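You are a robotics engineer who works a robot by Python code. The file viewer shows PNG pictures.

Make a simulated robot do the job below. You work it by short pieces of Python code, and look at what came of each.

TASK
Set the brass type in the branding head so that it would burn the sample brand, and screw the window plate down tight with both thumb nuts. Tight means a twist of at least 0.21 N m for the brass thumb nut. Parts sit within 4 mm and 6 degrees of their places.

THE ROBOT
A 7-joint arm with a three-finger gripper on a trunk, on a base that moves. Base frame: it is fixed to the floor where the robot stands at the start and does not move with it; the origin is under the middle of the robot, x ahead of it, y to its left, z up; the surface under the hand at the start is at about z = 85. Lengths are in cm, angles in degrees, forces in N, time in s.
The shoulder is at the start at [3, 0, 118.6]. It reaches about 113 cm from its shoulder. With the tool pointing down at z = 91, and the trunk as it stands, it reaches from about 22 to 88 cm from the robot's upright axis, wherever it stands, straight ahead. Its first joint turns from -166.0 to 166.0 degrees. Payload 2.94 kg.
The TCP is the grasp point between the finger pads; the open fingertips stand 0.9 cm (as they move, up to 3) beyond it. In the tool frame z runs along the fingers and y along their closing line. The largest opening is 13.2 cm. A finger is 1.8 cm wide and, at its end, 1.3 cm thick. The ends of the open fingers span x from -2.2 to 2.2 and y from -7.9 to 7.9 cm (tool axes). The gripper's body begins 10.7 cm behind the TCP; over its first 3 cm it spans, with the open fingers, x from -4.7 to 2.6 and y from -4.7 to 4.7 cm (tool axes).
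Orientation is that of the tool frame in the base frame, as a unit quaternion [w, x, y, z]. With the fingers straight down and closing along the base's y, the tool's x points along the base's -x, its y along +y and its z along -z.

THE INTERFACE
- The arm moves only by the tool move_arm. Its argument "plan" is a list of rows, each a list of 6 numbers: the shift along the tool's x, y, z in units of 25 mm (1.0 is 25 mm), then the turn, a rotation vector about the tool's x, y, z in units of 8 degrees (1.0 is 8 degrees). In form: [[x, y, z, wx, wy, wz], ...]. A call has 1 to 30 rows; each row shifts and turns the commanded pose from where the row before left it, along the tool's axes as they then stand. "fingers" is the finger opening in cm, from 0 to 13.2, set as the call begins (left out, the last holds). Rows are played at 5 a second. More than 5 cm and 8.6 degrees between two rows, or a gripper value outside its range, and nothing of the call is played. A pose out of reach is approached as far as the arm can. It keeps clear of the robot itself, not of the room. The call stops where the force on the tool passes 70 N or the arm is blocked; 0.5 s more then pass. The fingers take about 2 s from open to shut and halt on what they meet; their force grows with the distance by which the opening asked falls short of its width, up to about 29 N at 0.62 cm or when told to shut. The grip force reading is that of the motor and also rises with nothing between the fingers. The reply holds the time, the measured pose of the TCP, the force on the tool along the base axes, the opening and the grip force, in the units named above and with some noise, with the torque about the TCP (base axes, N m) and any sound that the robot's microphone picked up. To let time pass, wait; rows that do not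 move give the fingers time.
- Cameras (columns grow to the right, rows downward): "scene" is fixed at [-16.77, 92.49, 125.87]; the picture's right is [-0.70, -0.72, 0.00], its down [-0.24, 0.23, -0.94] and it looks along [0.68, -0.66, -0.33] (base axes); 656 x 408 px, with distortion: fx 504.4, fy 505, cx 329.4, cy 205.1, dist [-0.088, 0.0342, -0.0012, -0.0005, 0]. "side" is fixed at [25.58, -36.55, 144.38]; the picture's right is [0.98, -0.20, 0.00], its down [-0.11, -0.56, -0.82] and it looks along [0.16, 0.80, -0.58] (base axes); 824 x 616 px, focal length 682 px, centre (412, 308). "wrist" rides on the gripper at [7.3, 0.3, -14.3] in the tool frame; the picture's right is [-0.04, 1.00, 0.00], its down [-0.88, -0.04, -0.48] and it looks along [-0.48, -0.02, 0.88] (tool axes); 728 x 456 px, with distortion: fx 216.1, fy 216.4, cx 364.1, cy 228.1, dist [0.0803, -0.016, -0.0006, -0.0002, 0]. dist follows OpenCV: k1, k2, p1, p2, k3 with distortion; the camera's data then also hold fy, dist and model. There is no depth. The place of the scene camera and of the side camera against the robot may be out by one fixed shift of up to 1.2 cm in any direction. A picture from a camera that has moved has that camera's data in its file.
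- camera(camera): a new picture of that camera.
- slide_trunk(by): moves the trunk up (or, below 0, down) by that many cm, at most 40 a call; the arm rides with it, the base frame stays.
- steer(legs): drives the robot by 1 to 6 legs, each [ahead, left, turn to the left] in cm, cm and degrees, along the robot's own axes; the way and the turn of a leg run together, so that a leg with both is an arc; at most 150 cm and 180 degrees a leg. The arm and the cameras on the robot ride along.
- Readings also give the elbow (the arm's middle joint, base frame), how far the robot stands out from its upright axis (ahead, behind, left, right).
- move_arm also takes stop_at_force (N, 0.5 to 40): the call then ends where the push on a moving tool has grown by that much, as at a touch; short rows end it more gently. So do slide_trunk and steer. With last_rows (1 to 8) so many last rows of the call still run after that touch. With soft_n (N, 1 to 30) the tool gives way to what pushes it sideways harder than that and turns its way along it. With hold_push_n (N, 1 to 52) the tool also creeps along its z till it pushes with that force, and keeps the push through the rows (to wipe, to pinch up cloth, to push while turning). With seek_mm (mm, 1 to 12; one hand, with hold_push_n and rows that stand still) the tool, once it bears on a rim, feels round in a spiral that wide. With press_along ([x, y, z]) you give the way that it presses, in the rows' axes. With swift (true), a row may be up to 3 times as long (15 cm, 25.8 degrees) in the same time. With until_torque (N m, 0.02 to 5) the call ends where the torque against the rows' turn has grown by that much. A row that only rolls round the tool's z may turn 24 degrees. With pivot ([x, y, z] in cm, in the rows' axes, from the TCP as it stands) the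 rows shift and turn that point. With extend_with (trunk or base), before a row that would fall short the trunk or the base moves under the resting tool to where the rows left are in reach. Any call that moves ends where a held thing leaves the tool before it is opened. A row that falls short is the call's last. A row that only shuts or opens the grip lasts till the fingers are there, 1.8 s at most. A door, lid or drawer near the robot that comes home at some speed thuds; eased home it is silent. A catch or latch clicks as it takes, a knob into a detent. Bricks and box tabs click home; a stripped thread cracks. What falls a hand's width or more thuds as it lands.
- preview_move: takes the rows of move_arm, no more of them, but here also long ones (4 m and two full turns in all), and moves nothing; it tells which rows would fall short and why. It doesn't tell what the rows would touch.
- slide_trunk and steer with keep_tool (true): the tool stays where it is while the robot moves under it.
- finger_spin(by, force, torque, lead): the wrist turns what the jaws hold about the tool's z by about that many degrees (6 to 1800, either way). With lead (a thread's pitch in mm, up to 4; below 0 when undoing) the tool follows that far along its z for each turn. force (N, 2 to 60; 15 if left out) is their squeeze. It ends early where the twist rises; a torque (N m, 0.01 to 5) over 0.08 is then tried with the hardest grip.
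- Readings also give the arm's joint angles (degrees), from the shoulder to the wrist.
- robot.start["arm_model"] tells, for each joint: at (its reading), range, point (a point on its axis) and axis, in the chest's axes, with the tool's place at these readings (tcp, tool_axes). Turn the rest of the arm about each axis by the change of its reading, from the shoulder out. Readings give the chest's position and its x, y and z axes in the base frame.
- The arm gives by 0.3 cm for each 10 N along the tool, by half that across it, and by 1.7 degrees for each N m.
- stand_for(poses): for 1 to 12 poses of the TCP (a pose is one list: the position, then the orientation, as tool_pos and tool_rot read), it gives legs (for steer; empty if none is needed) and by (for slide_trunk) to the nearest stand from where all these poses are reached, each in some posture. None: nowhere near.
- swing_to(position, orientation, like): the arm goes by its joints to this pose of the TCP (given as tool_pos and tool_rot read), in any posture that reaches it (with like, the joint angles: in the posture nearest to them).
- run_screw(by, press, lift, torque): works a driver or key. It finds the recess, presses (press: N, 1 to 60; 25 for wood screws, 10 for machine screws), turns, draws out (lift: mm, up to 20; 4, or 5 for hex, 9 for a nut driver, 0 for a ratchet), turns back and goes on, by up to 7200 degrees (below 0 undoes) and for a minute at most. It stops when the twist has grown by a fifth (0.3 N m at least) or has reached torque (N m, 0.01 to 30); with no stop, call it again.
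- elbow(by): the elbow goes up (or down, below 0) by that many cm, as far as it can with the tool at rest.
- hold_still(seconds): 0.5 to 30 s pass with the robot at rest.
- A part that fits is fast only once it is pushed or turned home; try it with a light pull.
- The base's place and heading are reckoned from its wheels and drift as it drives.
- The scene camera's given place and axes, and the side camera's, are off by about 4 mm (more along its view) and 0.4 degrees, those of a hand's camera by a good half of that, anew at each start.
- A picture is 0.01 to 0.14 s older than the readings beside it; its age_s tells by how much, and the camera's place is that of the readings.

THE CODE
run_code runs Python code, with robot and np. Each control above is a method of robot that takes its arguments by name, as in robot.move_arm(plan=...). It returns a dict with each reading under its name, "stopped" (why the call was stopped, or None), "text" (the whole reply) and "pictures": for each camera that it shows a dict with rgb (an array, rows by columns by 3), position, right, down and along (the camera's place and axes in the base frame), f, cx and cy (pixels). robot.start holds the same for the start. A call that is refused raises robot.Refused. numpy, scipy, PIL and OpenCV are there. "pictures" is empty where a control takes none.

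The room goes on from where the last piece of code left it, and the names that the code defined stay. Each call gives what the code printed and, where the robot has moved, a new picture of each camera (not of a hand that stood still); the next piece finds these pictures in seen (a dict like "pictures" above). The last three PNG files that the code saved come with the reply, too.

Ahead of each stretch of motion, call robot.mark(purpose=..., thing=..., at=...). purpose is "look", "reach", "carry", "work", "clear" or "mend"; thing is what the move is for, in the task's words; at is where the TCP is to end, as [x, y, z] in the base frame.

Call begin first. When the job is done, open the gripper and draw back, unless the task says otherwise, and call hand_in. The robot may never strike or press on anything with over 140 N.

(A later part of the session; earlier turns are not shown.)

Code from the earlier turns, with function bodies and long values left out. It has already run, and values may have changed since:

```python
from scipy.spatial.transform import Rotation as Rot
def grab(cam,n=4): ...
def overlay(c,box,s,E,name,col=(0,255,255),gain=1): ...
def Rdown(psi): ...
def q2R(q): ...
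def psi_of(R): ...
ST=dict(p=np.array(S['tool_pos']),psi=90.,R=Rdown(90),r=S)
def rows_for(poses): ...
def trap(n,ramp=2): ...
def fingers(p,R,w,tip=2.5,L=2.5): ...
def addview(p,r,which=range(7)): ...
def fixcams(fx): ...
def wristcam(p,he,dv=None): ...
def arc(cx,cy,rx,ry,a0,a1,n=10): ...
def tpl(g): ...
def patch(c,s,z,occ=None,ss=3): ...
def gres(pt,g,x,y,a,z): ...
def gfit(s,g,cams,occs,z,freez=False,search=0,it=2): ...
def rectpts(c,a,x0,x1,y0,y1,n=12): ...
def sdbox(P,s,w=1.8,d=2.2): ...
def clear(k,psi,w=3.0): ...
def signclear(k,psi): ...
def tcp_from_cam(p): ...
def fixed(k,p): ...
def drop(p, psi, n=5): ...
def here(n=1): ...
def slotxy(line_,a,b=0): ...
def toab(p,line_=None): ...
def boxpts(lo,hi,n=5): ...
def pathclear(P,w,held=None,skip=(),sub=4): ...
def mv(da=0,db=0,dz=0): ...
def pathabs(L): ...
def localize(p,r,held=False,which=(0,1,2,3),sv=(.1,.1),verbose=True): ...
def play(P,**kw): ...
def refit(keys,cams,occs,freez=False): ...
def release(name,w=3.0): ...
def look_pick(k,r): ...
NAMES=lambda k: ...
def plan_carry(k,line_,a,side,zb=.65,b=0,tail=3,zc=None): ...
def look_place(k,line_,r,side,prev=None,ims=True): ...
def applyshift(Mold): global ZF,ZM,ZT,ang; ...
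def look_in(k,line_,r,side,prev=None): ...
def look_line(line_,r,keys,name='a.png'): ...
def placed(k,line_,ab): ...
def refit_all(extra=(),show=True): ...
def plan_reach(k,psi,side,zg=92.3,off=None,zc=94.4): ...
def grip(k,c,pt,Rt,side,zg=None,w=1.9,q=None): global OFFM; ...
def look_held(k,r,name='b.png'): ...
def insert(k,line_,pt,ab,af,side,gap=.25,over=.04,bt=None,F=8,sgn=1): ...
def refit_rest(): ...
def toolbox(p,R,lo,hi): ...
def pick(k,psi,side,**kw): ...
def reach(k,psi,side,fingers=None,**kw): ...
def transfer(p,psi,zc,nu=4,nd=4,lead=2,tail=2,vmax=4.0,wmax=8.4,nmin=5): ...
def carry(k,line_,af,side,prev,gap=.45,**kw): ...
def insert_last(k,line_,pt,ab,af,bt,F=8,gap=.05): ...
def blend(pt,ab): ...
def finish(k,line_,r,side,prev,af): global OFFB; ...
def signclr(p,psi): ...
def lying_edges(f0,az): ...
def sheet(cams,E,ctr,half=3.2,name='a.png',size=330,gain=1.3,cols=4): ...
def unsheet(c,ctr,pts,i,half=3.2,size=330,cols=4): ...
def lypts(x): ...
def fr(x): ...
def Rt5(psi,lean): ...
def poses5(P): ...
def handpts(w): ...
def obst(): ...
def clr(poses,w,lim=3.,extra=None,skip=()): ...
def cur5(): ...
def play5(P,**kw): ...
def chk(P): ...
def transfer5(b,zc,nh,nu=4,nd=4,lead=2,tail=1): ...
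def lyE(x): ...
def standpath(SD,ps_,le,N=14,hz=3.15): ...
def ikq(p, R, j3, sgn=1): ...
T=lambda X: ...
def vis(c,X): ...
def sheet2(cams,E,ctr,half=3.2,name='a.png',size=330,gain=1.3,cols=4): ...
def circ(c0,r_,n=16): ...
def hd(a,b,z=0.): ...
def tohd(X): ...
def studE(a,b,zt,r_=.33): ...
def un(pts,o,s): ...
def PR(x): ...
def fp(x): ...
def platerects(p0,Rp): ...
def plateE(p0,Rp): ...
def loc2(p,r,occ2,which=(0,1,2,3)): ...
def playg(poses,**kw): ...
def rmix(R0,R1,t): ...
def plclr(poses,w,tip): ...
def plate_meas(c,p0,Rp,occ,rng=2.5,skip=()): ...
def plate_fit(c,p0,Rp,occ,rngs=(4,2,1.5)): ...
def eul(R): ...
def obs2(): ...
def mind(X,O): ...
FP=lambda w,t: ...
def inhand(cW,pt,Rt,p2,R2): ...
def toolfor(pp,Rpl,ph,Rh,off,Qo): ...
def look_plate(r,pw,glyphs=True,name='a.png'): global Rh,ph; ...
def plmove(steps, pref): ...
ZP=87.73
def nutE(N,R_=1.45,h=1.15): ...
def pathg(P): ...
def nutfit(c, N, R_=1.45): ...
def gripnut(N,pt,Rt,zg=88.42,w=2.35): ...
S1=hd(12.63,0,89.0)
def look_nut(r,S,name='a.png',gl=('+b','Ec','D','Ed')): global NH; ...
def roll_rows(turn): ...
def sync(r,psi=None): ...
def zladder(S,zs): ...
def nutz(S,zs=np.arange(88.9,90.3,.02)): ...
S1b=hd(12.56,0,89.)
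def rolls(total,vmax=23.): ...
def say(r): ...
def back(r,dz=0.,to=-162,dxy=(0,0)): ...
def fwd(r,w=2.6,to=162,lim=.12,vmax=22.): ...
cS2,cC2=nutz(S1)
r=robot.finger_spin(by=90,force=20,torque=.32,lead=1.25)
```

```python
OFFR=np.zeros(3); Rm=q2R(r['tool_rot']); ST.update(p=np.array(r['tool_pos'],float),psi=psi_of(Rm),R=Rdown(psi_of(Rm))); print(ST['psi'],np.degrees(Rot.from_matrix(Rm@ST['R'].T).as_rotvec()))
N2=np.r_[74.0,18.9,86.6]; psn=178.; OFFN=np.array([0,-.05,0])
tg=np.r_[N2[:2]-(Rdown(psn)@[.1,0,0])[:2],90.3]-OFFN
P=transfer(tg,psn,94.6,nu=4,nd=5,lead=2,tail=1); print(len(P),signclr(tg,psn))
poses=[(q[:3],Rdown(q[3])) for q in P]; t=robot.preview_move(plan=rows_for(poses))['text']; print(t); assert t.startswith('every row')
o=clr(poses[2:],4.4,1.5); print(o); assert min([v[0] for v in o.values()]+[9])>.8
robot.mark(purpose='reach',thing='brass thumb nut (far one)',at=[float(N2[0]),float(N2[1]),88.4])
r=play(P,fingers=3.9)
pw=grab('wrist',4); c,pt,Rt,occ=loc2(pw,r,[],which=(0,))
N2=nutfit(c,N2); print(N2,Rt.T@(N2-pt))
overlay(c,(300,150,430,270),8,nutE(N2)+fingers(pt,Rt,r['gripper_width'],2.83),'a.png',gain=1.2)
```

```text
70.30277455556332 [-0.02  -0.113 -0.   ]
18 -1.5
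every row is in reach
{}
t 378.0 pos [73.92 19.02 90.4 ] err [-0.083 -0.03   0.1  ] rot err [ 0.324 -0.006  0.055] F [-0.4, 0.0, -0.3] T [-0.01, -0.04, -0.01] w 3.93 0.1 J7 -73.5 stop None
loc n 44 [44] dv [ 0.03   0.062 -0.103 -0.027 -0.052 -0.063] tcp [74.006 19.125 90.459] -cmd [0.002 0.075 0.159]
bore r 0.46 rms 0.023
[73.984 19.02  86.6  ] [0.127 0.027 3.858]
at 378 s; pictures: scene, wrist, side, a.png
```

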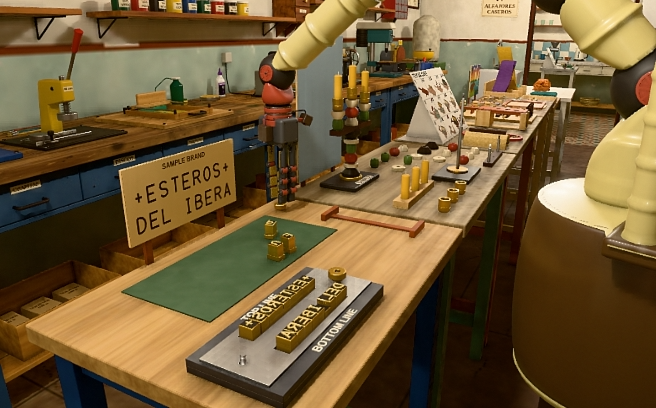

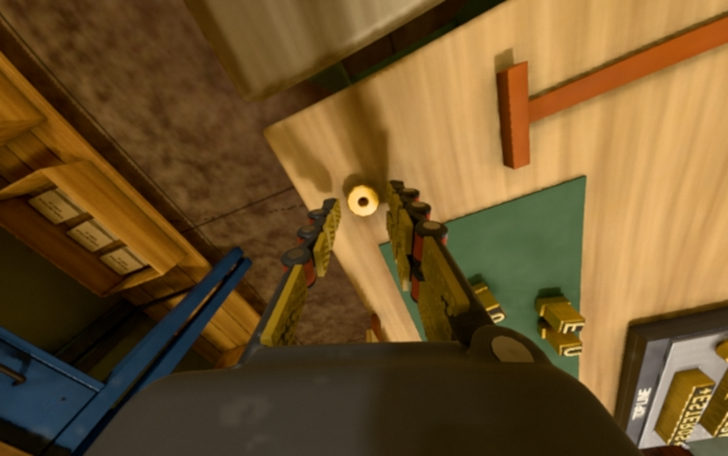

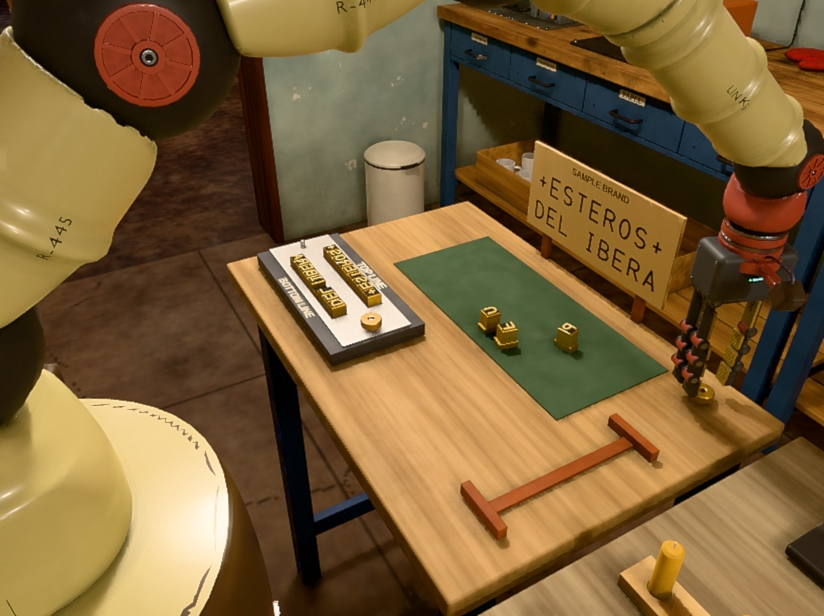

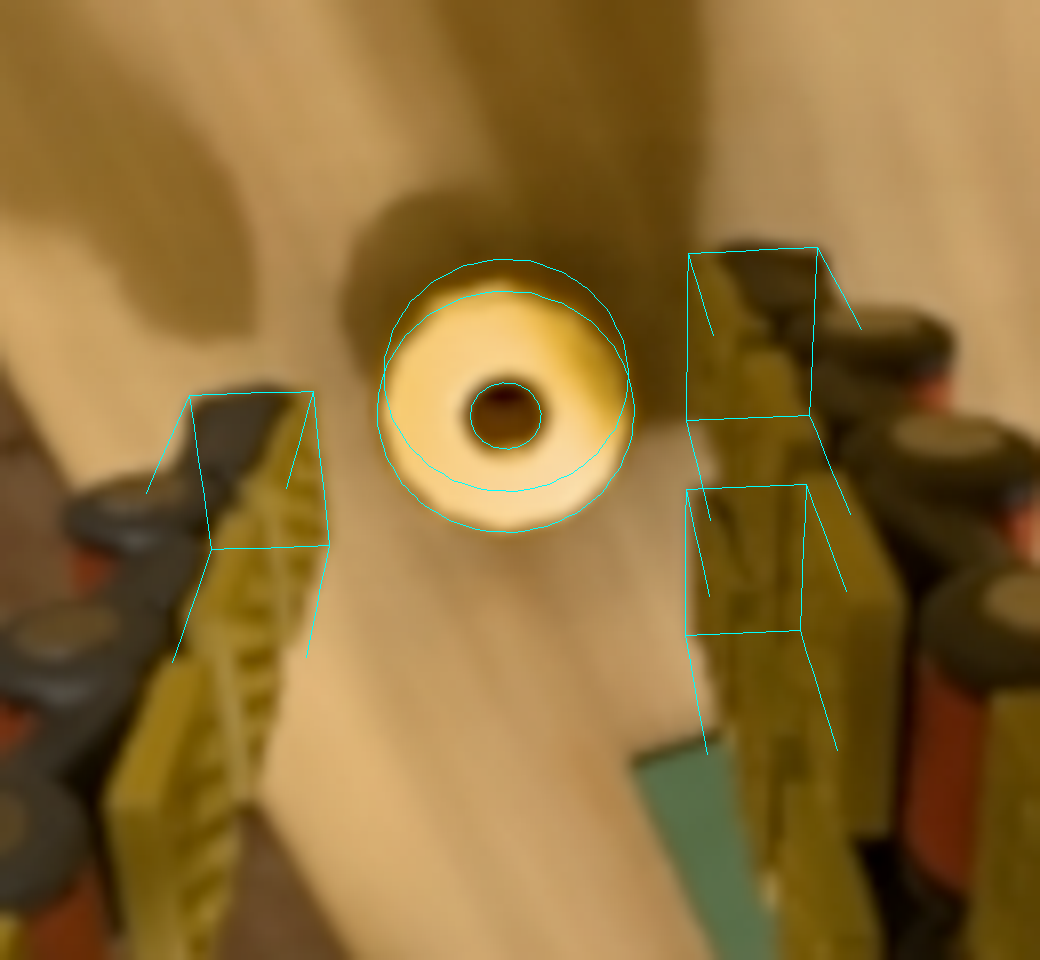

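```python
r=gripnut(N2,pt,Rt,zg=88.40); assert 2.8<r['gripper_width']<3.05
pw=grab('wrist',4); c,pt,Rt,occ=loc2(pw,r,[],which=(0,)); Nn=nutfit(c,N2); NH=Rt.T@(Nn-pt); print('nut in hand',NH)
overlay(c,(320,165,410,250),10,circ(Nn,1.45,24)+circ(Nn,.42),'c.png',gain=1.3)
assert abs(NH[0]-.1)<.3
S2=hd(-12.62,0,89.0); psn=314.; OFFS=np.array([-.05,.0,.03])
tg=np.r_[S2[:2]-(Rdown(psn)@np.r_[NH[:2],0])[:2],89.0+.5+1.48+NH[2]]-OFFS
P=transfer(tg,psn,94.3,nu=5,nd=4,lead=2,tail=2,vmax=3.8); print(len(P),np.round(P[-6:],1).tolist())
poses=[(q[:3],Rdown(q[3])) for q in P]; t=robot.preview_move(plan=rows_for(poses))['text']; print(t); assert t.startswith('every row')
o=clr(poses[2:],2.9,1.5,extra={'nut':boxpts((-1.5,-1.5,1.7),(1.5,1.5,3.3))},skip=('stud-1',)); print(o); assert min([v[0] for v in o.values()]+[9])>.5
robot.mark(purpose='carry',thing='brass thumb nut (far one)',at=[float(tg[0]),float(tg[1]),92.0])
r=play(P); assert 2.8<r['gripper_width']<3.05
c,pt,Rt,Nn=look_nut(r,S2,gl=('+a','Sb','O','A','Ra'))
ps=grab('side',6); cS2=fixed('side',ps); pc=grab('scene',6); cC2=fixed('scene',pc)
overlay(cC2,(210,315,275,380),14,circ(Nn,1.45,24)+circ(Nn-[0,0,1.48],.9)+circ(S2,.38)+circ(S2*[1,1,0]+[0,0,ZP],.42),'b.png',gain=1.3)
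```

```text
t 379.1 pos [73.99 19.05 88.26] err [0.015 0.056 0.059] rot err [ 0.242 -0.085  0.055] F [-0.7, -0.3, 0.1] T [-0.04, 0.01, 0.02] w 3.93 0.1 J7 -73.5 stop None
t 380.9 pos [74.   19.05 88.24] err [0.025 0.056 0.039] rot err [ 0.236 -0.409  0.055] F [-0.3, -0.3, -0.4] T [0.03, 0.04, 0.0] w 2.91 22.1 J7 -73.3 stop None
loc n 39 [39] dv [ 0.099  0.133 -0.052  0.01  -0.057 -0.08 ] tcp [74.07  19.022 88.275] -cmd [0.095 0.028 0.073]
bore r 0.46 rms 0.021
nut in hand [0.069 0.117 1.674]
23 [[33.0, 57.2, 94.3, 297.2], [30.3, 59.7, 94.3, 305.1], [27.9, 61.9, 94.1, 312.1], [27.3, 62.5, 93.5, 314.0], [27.3, 62.5, 92.8, 314.0], [27.3, 62.5, 92.6, 314.0]]
every row is in reach
{('nut', 'O'): (1.13, 14), ('nut', 'Ea'): (1.15, 14), ('nut', 'Sb'): (1.13, 15), ('nut', '+a'): (1.13, 15), ('fing', 'A'): (1.4, 20)}
t 386.0 pos [27.15 62.44 92.54] err [-0.125 -0.107 -0.084] rot err [ 0.192 -0.17   0.05 ] F [-1.2, -0.9, -0.1] T [-0.03, 0.0, 0.02] w 2.91 17.5 J7 -155.1 stop None
loc n 111 [41 70] dv [-0.04  -0.239 -0.067  0.009  0.081 -0.08 ] tcp [27.002 62.235 92.487] -cmd [-0.272 -0.312 -0.137]
bore r 0.45 rms 0.021
[('+a', 0.99, -7.32, 2.84), ('Sb', 0.97, -5.38, 2.75), ('O', 0.97, -3.54, 2.75)]
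nut in hand [0.148 0.078 1.675] nut a,b,top [-12.473  -0.248  90.813] stud [-12.62  -0.    89.  ] tilt [ 0.437 -0.099 -0.001]
at 386 s; pictures: scene, wrist, side, c.png, a.png, b.png
```

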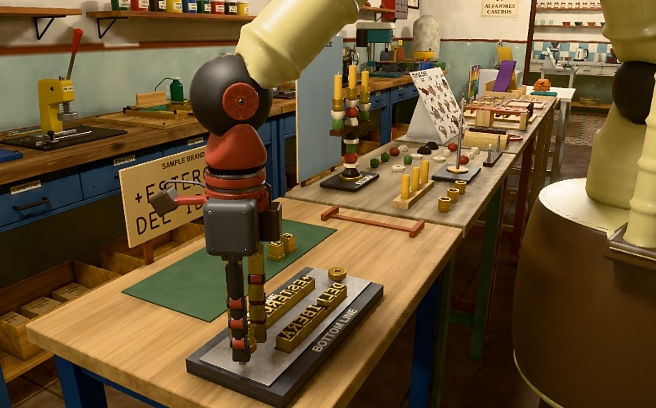

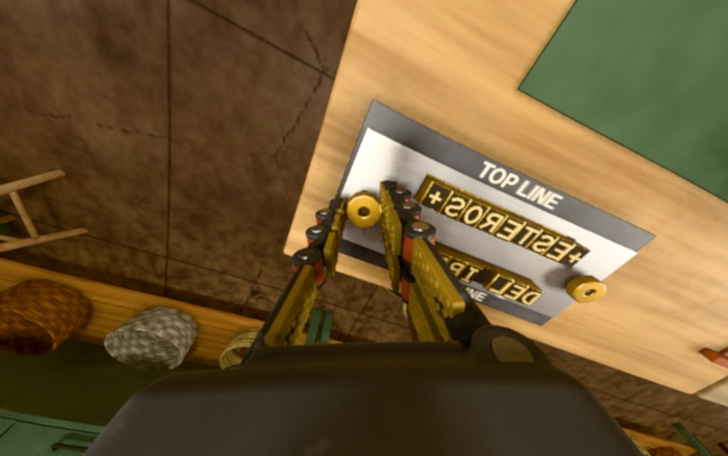

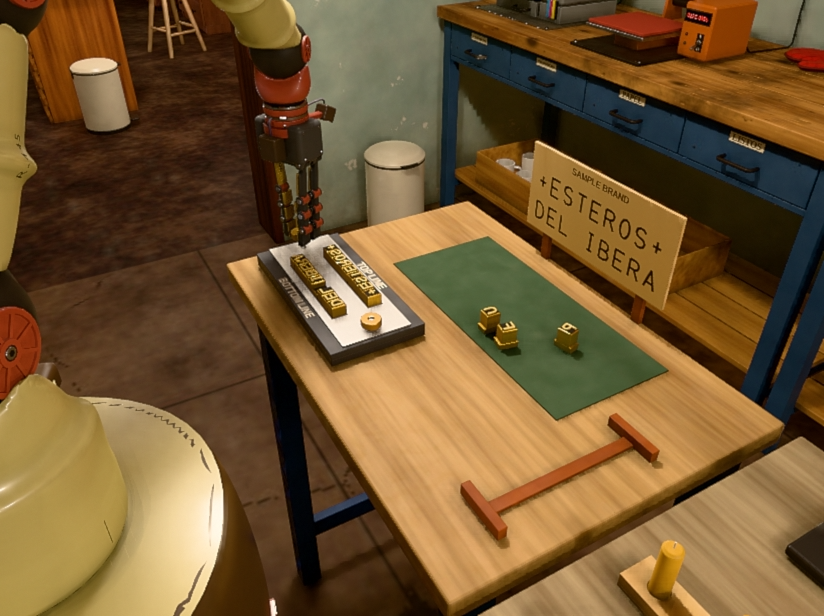

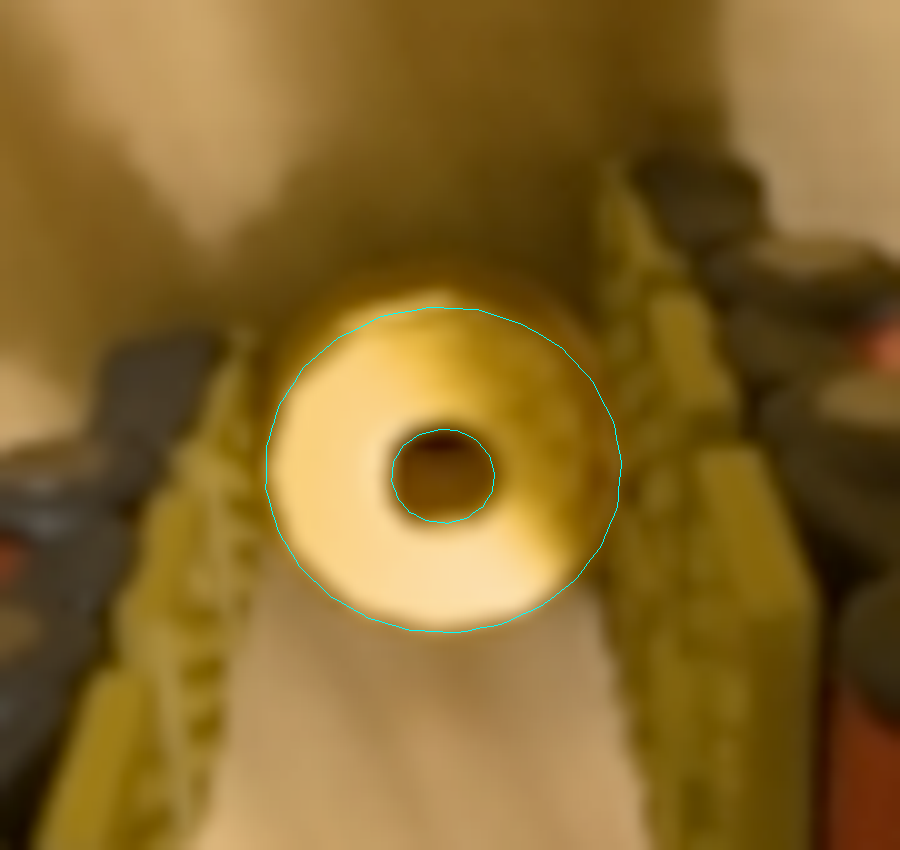

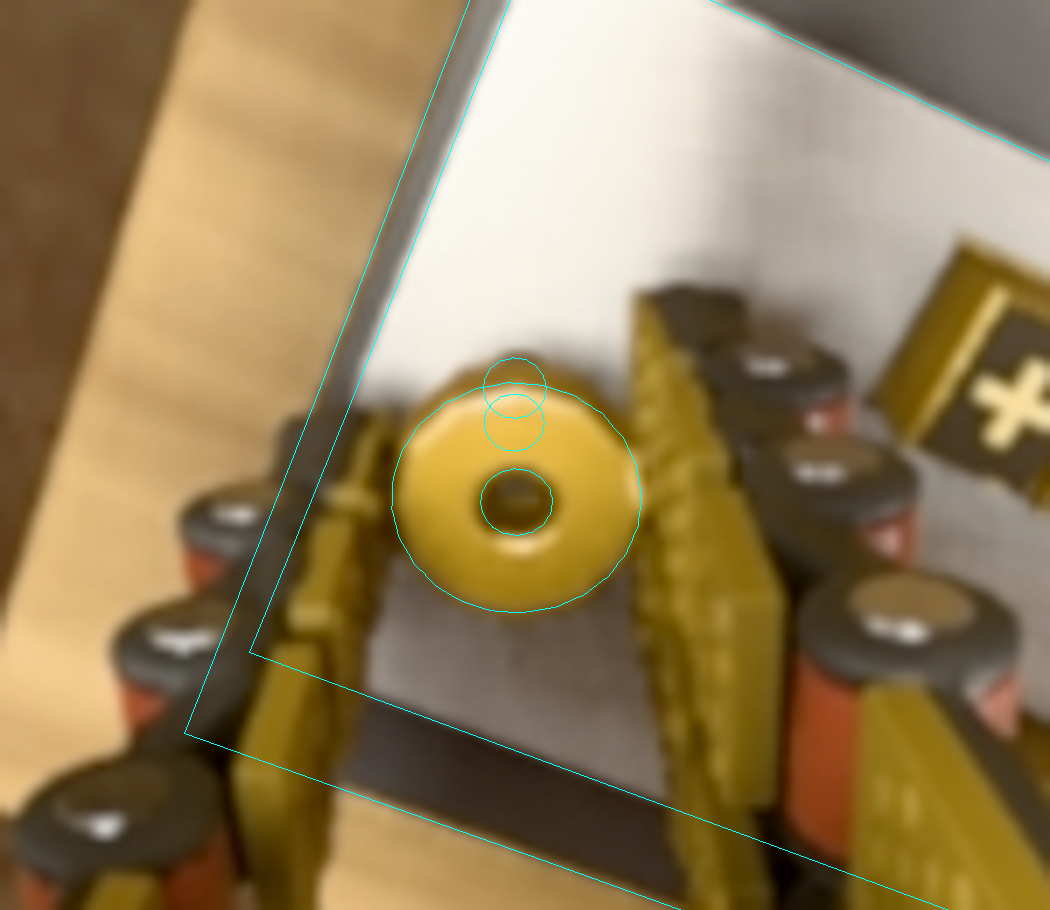

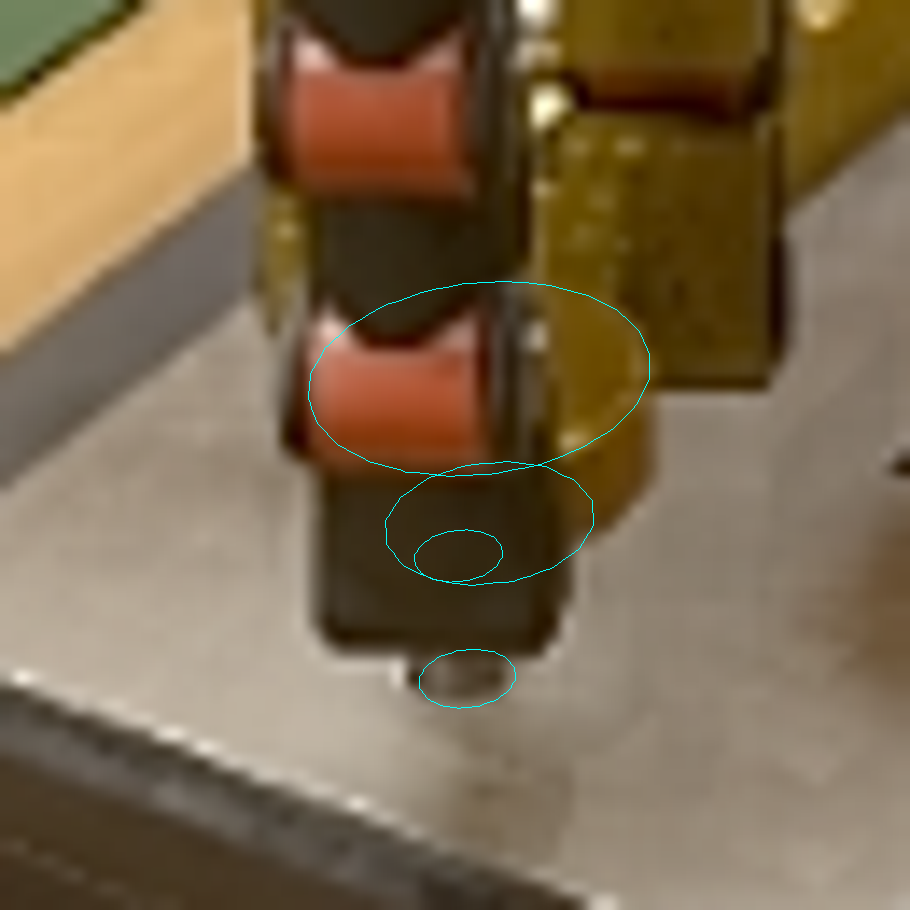

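```python
L=[(-.06,.17,0),(-.09,.25,-.06),(-.09,.25,-.2),(-.09,.25,-.35),(-.09,.25,-.5),(-.09,.25,-.65),(-.09,.25,-.8),(-.09,.25,-.95),(-.09,.25,-1.1)]
z0=ST['p'][2]; OFFR=np.array(r['tool_pos'])-ST['p']
r=playg([(q[:3],Rdown(q[3])) for q in pathabs(L)],stop_at_force=3); ST['psi']=psn; print('went down',z0-ST['p'][2])
c,pt,Rt,Nn=look_nut(r,S2,gl=('+a','Sb','O'))
```

```text
t 388.0 pos [27.33 62.48 91.58] err [-0.154 -0.23   0.056] rot err [ 0.192 -0.17   0.05 ] F [-0.6, -0.6, 0.0] T [-0.01, 0.02, 0.05] w 2.91 17.4 J7 -155.2 stop None
went down 1.0999999999999943
loc n 104 [39 65] dv [-0.068 -0.14  -0.058  0.033  0.098 -0.083] tcp [27.235 62.454 91.413] -cmd [-0.249 -0.256 -0.111]
bore r 0.49 rms 0.012
[('+a', 0.99, -7.32, 2.84), ('Sb', 0.97, -5.37, 2.76), ('O', 0.97, -3.54, 2.76)]
nut in hand [0.164 0.081 1.675] nut a,b,top [-12.612   0.056  89.739] stud [-12.62  -0.    89.  ] tilt [ 0.382 -0.071 -0.001]
at 388 s; pictures: scene, wrist, side, a.png
```

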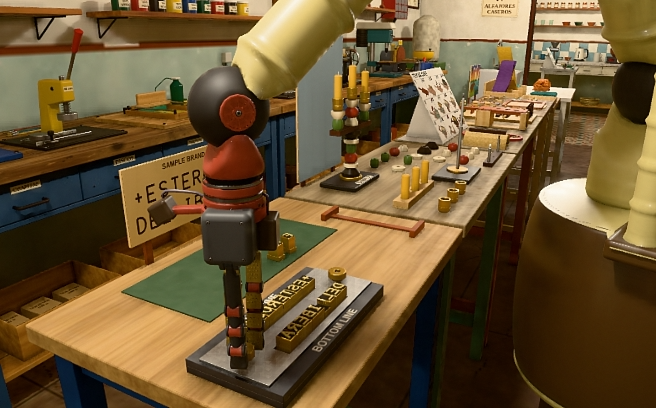

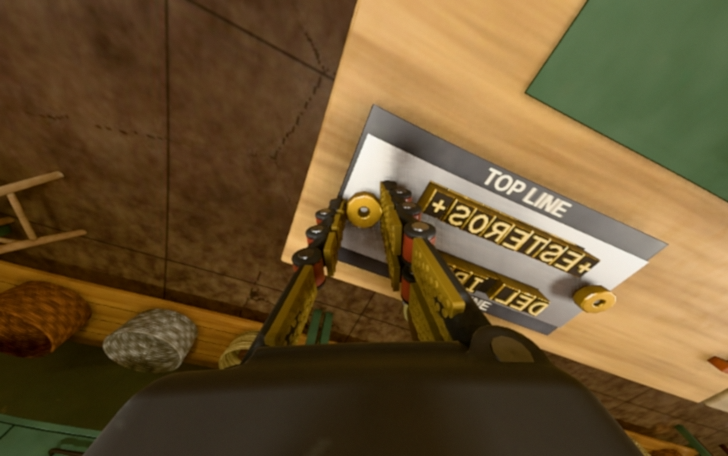

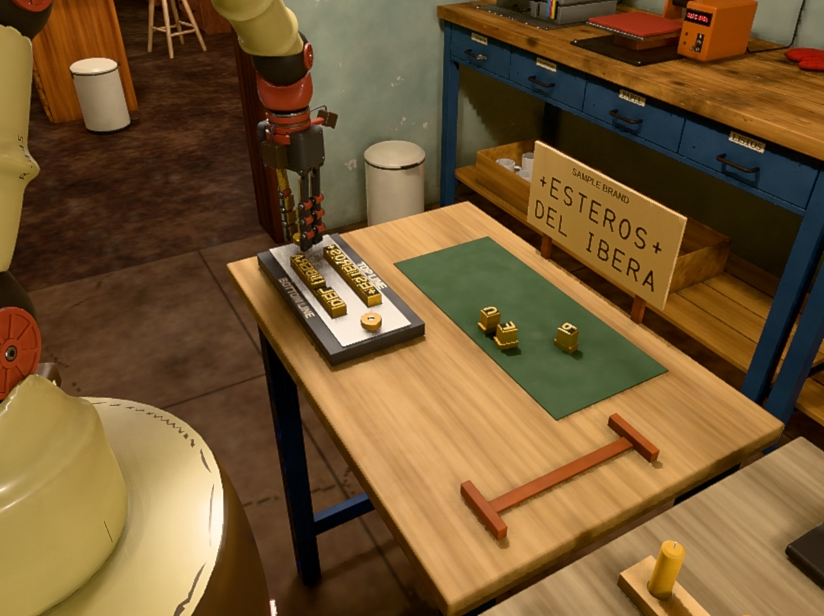

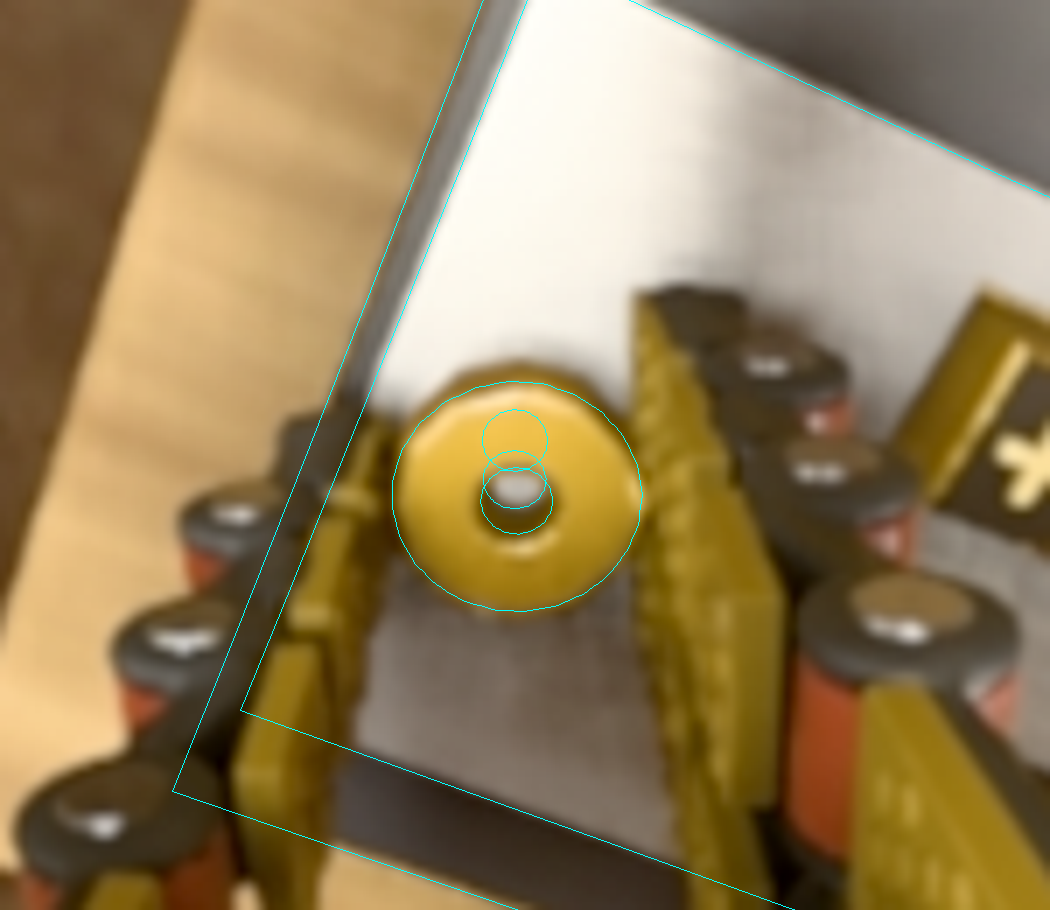

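```python
robot.mark(purpose='work',thing='brass thumb nut (far one), run it down',at=[float(ST['p'][0]),float(ST['p'][1]),91.0])
turn=np.r_[0,5,12,[19]*15,10,3]; print(turn.sum())
r=robot.move_arm(plan=roll_rows(turn),hold_push_n=4,until_torque=.12,pivot=[.05,.04,0]); say(r)
sync(r); c,pt,Rt,Nn=look_nut(r,S2,gl=('+a','Sb','A','Ra'))
cS2,cC2=nutz(S2); overlay(cC2,(210,325,275,385),15,circ(np.r_[S2[:2],89.62],1.45,24),'c.png',gain=1.3)
```

```text
315
t 392.5 [27.35, 62.6, 91.3] F [0.1, -3.6, 3.5] T [-0.06, 0.05, 0.04] w 2.91 17.4 J7 159.9 None []
loc n 117 [86 31] dv [ 0.155 -0.088 -0.044 -0.027  0.076 -0.081] tcp [27.26  62.404 91.213] -cmd [-0.214 -0.303 -0.171]
bore r 0.46 rms 0.032
[('A', 0.95, -7.12, -2.86), ('Ra', 0.95, -5.27, -2.78)]
nut in hand [0.134 0.121 1.674] nut a,b,top [-12.629   0.035  89.539] stud [-12.62  -0.    89.  ] tilt [-0.212 -0.098 -0.   ]
at 393 s; pictures: scene, wrist, side, a.png, c.png
```

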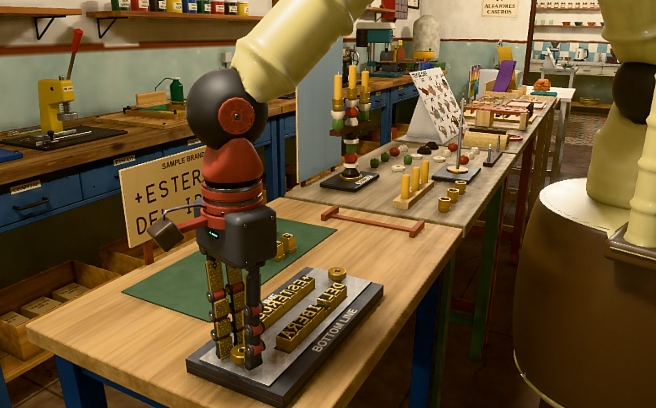

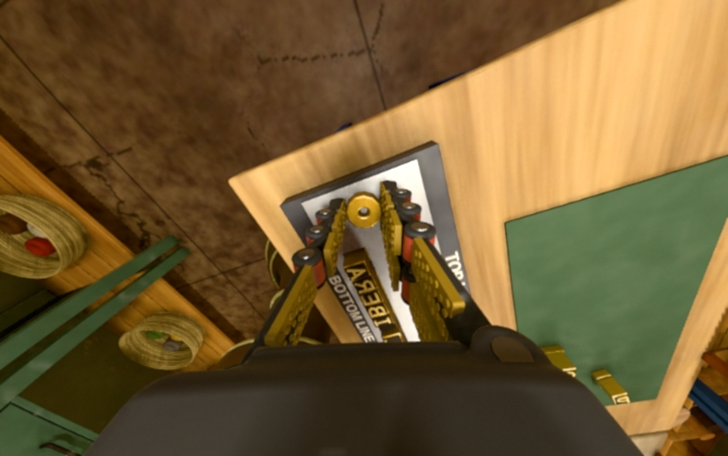

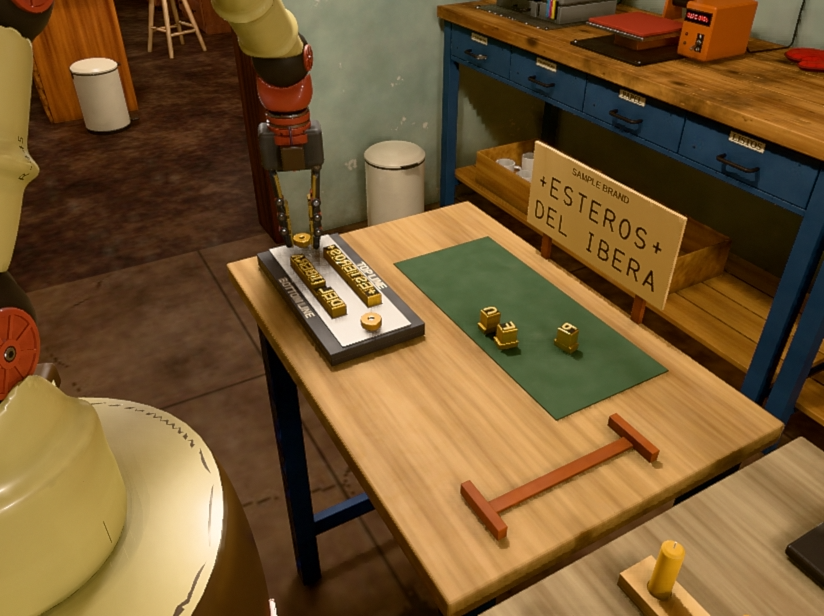

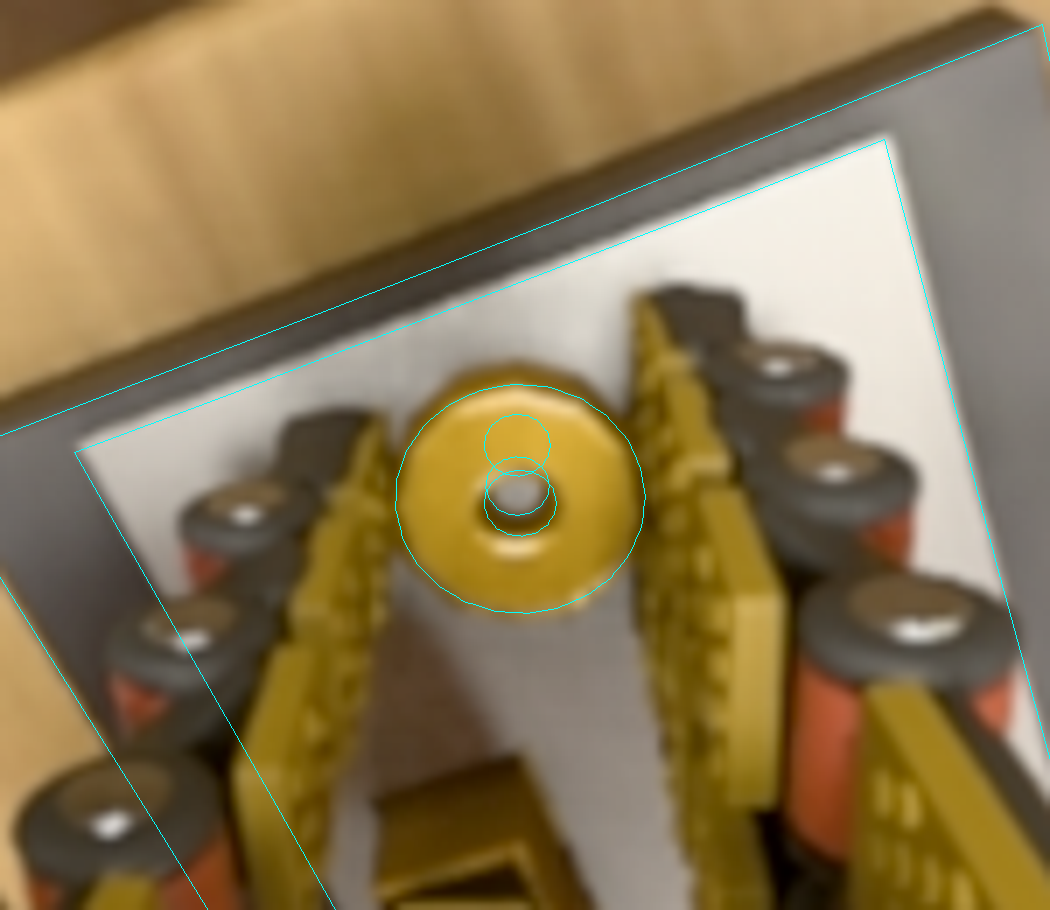

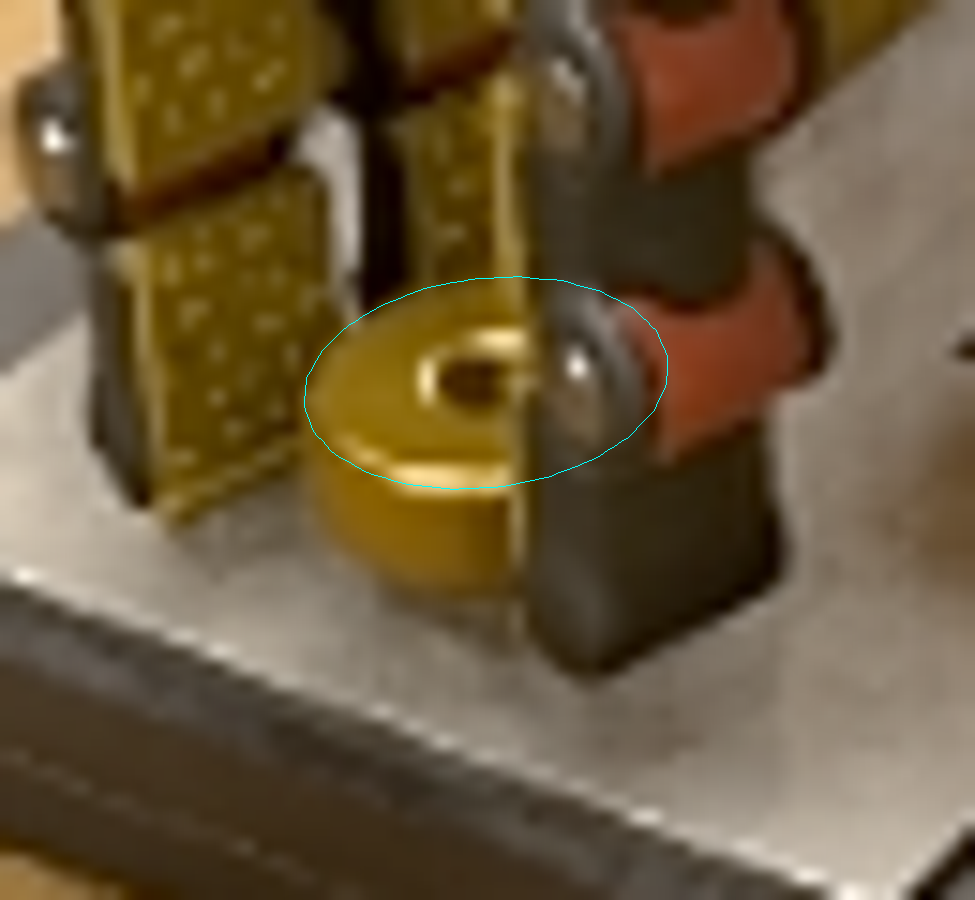

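```python
for i in range(5):
    r=back(r,0. if i==0 else .03,dxy=(-.02,.05) if i==0 else (0,0)); r=fwd(r,vmax=22 if i<3 else 16)
    if r['stopped']: break
sync(r); c,pt,Rt,Nn=look_nut(r,S2,gl=('+a','Sb','A','Ra'))
cS2,cC2=nutz(S2); overlay(cC2,(210,325,275,385),15,circ(np.r_[S2[:2],89.22],1.45,24),'c.png',gain=1.3); overlay(cS2,(275,215,330,265),18,circ(np.r_[S2[:2],89.22],1.45,24),'b.png',gain=1.3)
```

```text
t 397.8 [27.38, 62.65, 90.98] F [-0.9, 0.1, -0.6] T [0.04, -0.04, 0.04] w 3.72 0.0 J7 -162.2 None []
grip (2.89, 10.8, [0.0, -1.3, 0.0]) turned 324
t 402.4 [27.38, 62.73, 90.84] F [-2.0, -1.5, 0.2] T [-0.01, 0.01, 0.0] w 2.89 10.5 J7 161.9 None []
t 406.9 [27.33, 62.46, 90.94] F [-0.2, -0.2, -0.7] T [0.01, 0.0, 0.02] w 3.73 0.1 J7 -162.2 None []
grip (2.9, 10.3, [-3.1, 0.1, 0.4]) turned 325
t 411.5 [27.42, 62.6, 90.97] F [-1.1, -2.0, 0.0] T [-0.06, 0.04, 0.02] w 2.9 10.1 J7 162.3 None []
t 415.9 [27.33, 62.52, 90.96] F [-0.5, 0.4, 0.2] T [-0.01, -0.03, 0.0] w 3.71 0.0 J7 -162.6 None []
grip (2.87, 10.7, [0.5, -0.2, 0.4]) turned 324
t 420.9 [27.38, 62.64, 90.99] F [-3.6, 0.5, 0.5] T [0.0, 0.03, 0.04] w 2.87 10.5 J7 161.9 None []
t 425.4 [27.34, 62.51, 90.92] F [0.4, 0.7, 0.0] T [0.0, -0.02, 0.01] w 3.74 0.1 J7 -162.0 None []
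grip (2.87, 11.0, [0.7, 0.9, -0.1]) turned 186
t 430.4 [27.42, 62.58, 90.97] F [1.3, 0.8, 0.0] T [0.07, -0.03, -0.08] w 2.87 12.3 J7 23.6 stopped in row 14: the torque grew by the amount asked; the commanded pose is now the measured one []
loc n 109 [59 50] dv [ 0.061 -0.075 -0.019  0.022  0.156 -0.022] tcp [27.47  62.494 90.921] -cmd [-0.074 -0.193 -0.133]
bore r 0.51 rms 0.01
[('+a', 0.86, -7.31, 2.87), ('Sb', 0.92, -5.35, 2.8), ('A', 0.97, -7.07, -2.81), ('Ra', 0.97, -5.24, -2.73)]
nut in hand [0.13  0.046 1.674] nut a,b,top [-12.551  -0.026  89.246] stud [-12.62  -0.    89.  ] tilt [ 0.114 -0.203  0.   ]
at 430 s; pictures: scene, wrist, side, a.png, c.png, b.png
```

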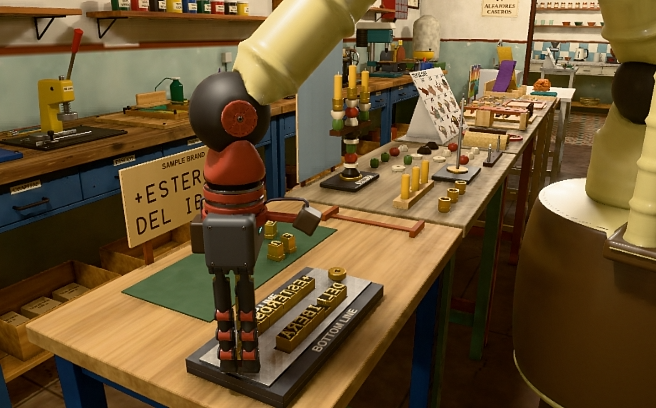

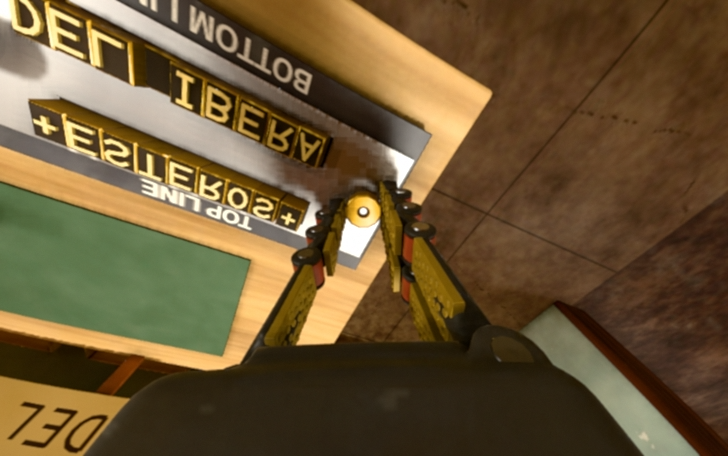

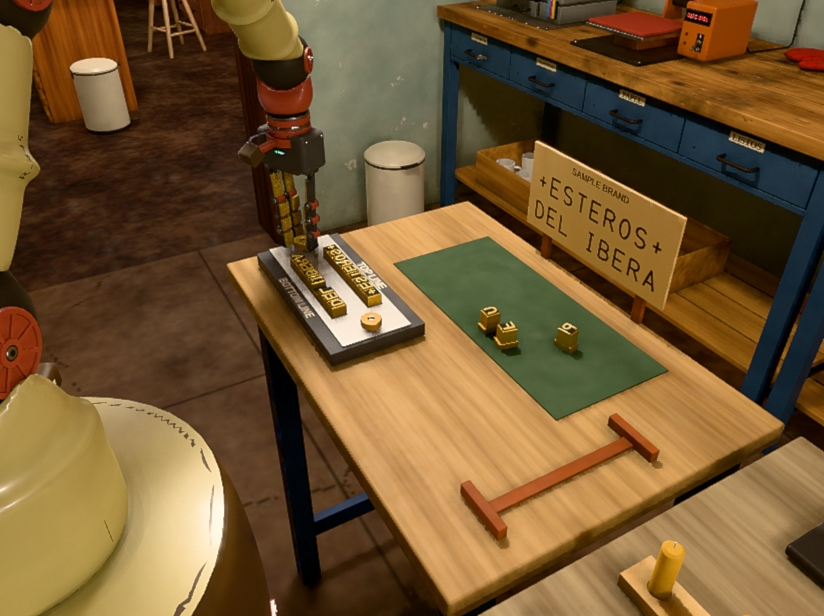

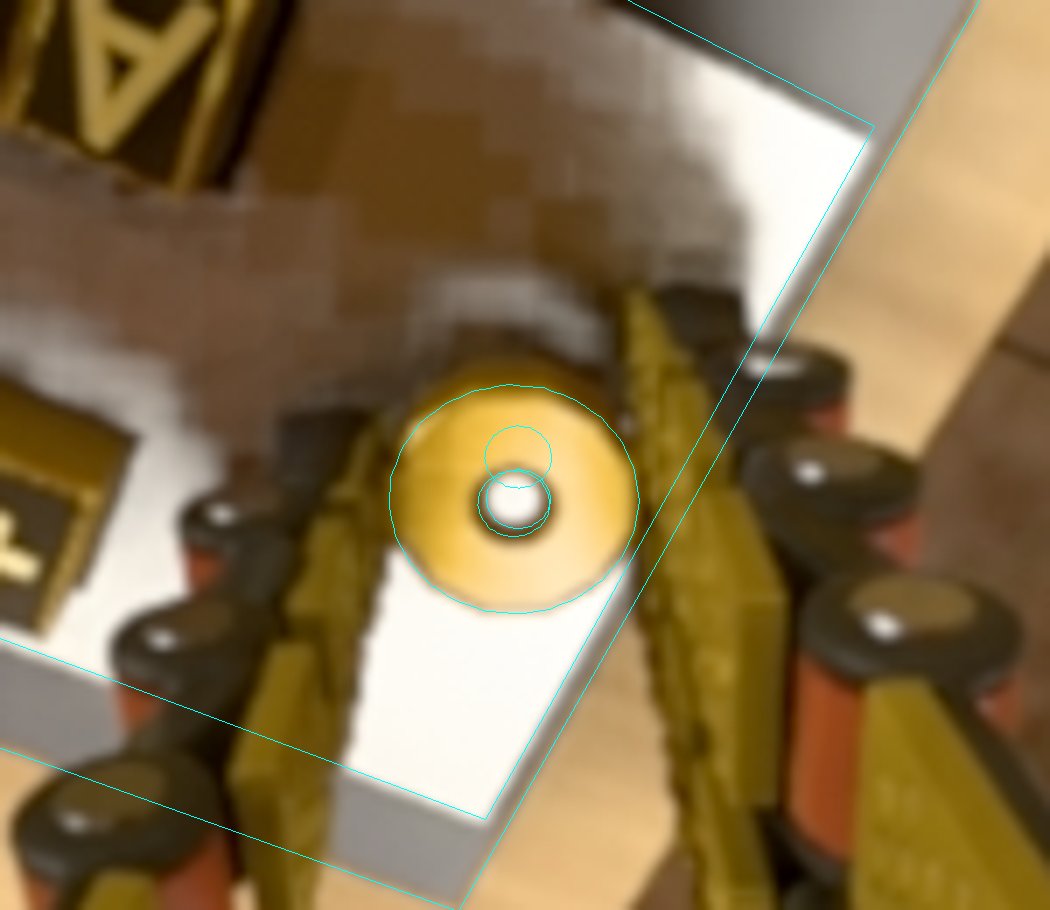

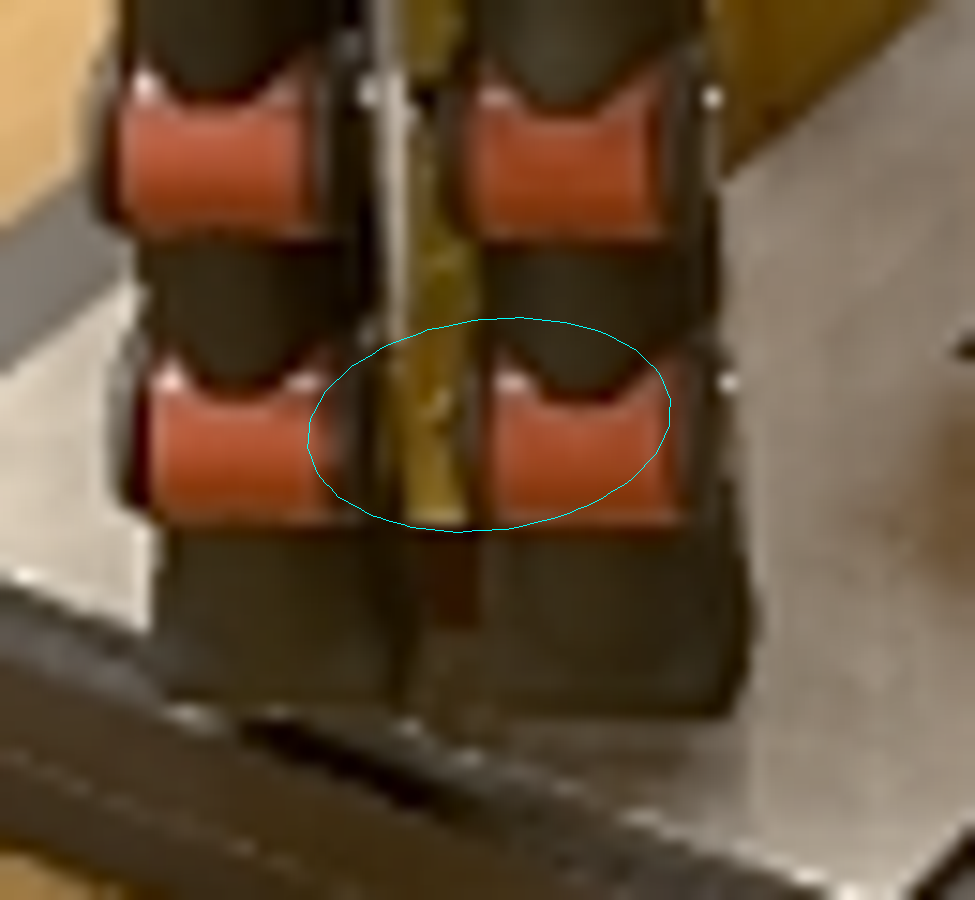

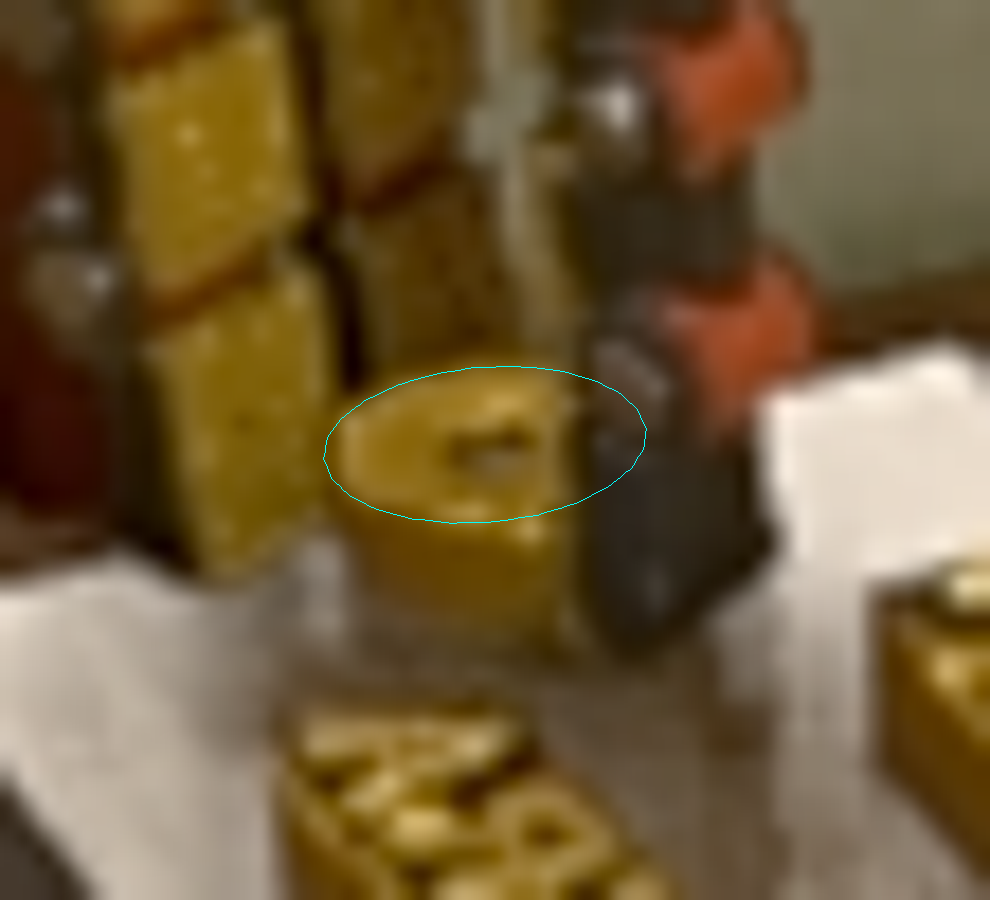

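```python
robot.mark(purpose='work',thing='brass thumb nut (far one), tighten',at=list(r['tool_pos']))
r=robot.finger_spin(by=90,force=20,torque=.32,lead=1.25)
print(r['text'])
```

```text
time_s: 441.1
tool_pos: [27.41, 62.58, 91.0]
tool_rot: [0.0, -0.302, 0.953, -0.001]
contact_force: [1.0, -1.2, 0.1]
mean force: [0.41, 0.46, 0.08]
ft_torque: [0.0, 0.02, 0.01]
gripper_width: 4.4
gripper_force: 0.1
joint angles: [-68.8, 33.2, 29.2, 71.9, -0.3, 45.4, 33.8]
elbow: [15.3, 31.91, 144.34]
trunk travel left (down, up): [-25.2, 28.8]
robot x, y, heading: [0.19, -0.38, -0.1]
stands out: [33.1, 27.0, 68.9, 27.0]
chest position: [0.32, 0.73, 118.75]
chest axes: [[1.0, 0.0, -0.0025], [0.0, 1.0, -0.006], [0.0025, 0.006, 1.0]]
fingers rolled: 1.0
strokes: 2
stopped: the twist at the wrist rose to the torque asked for
at 441 s; pictures: scene, wrist, side
```

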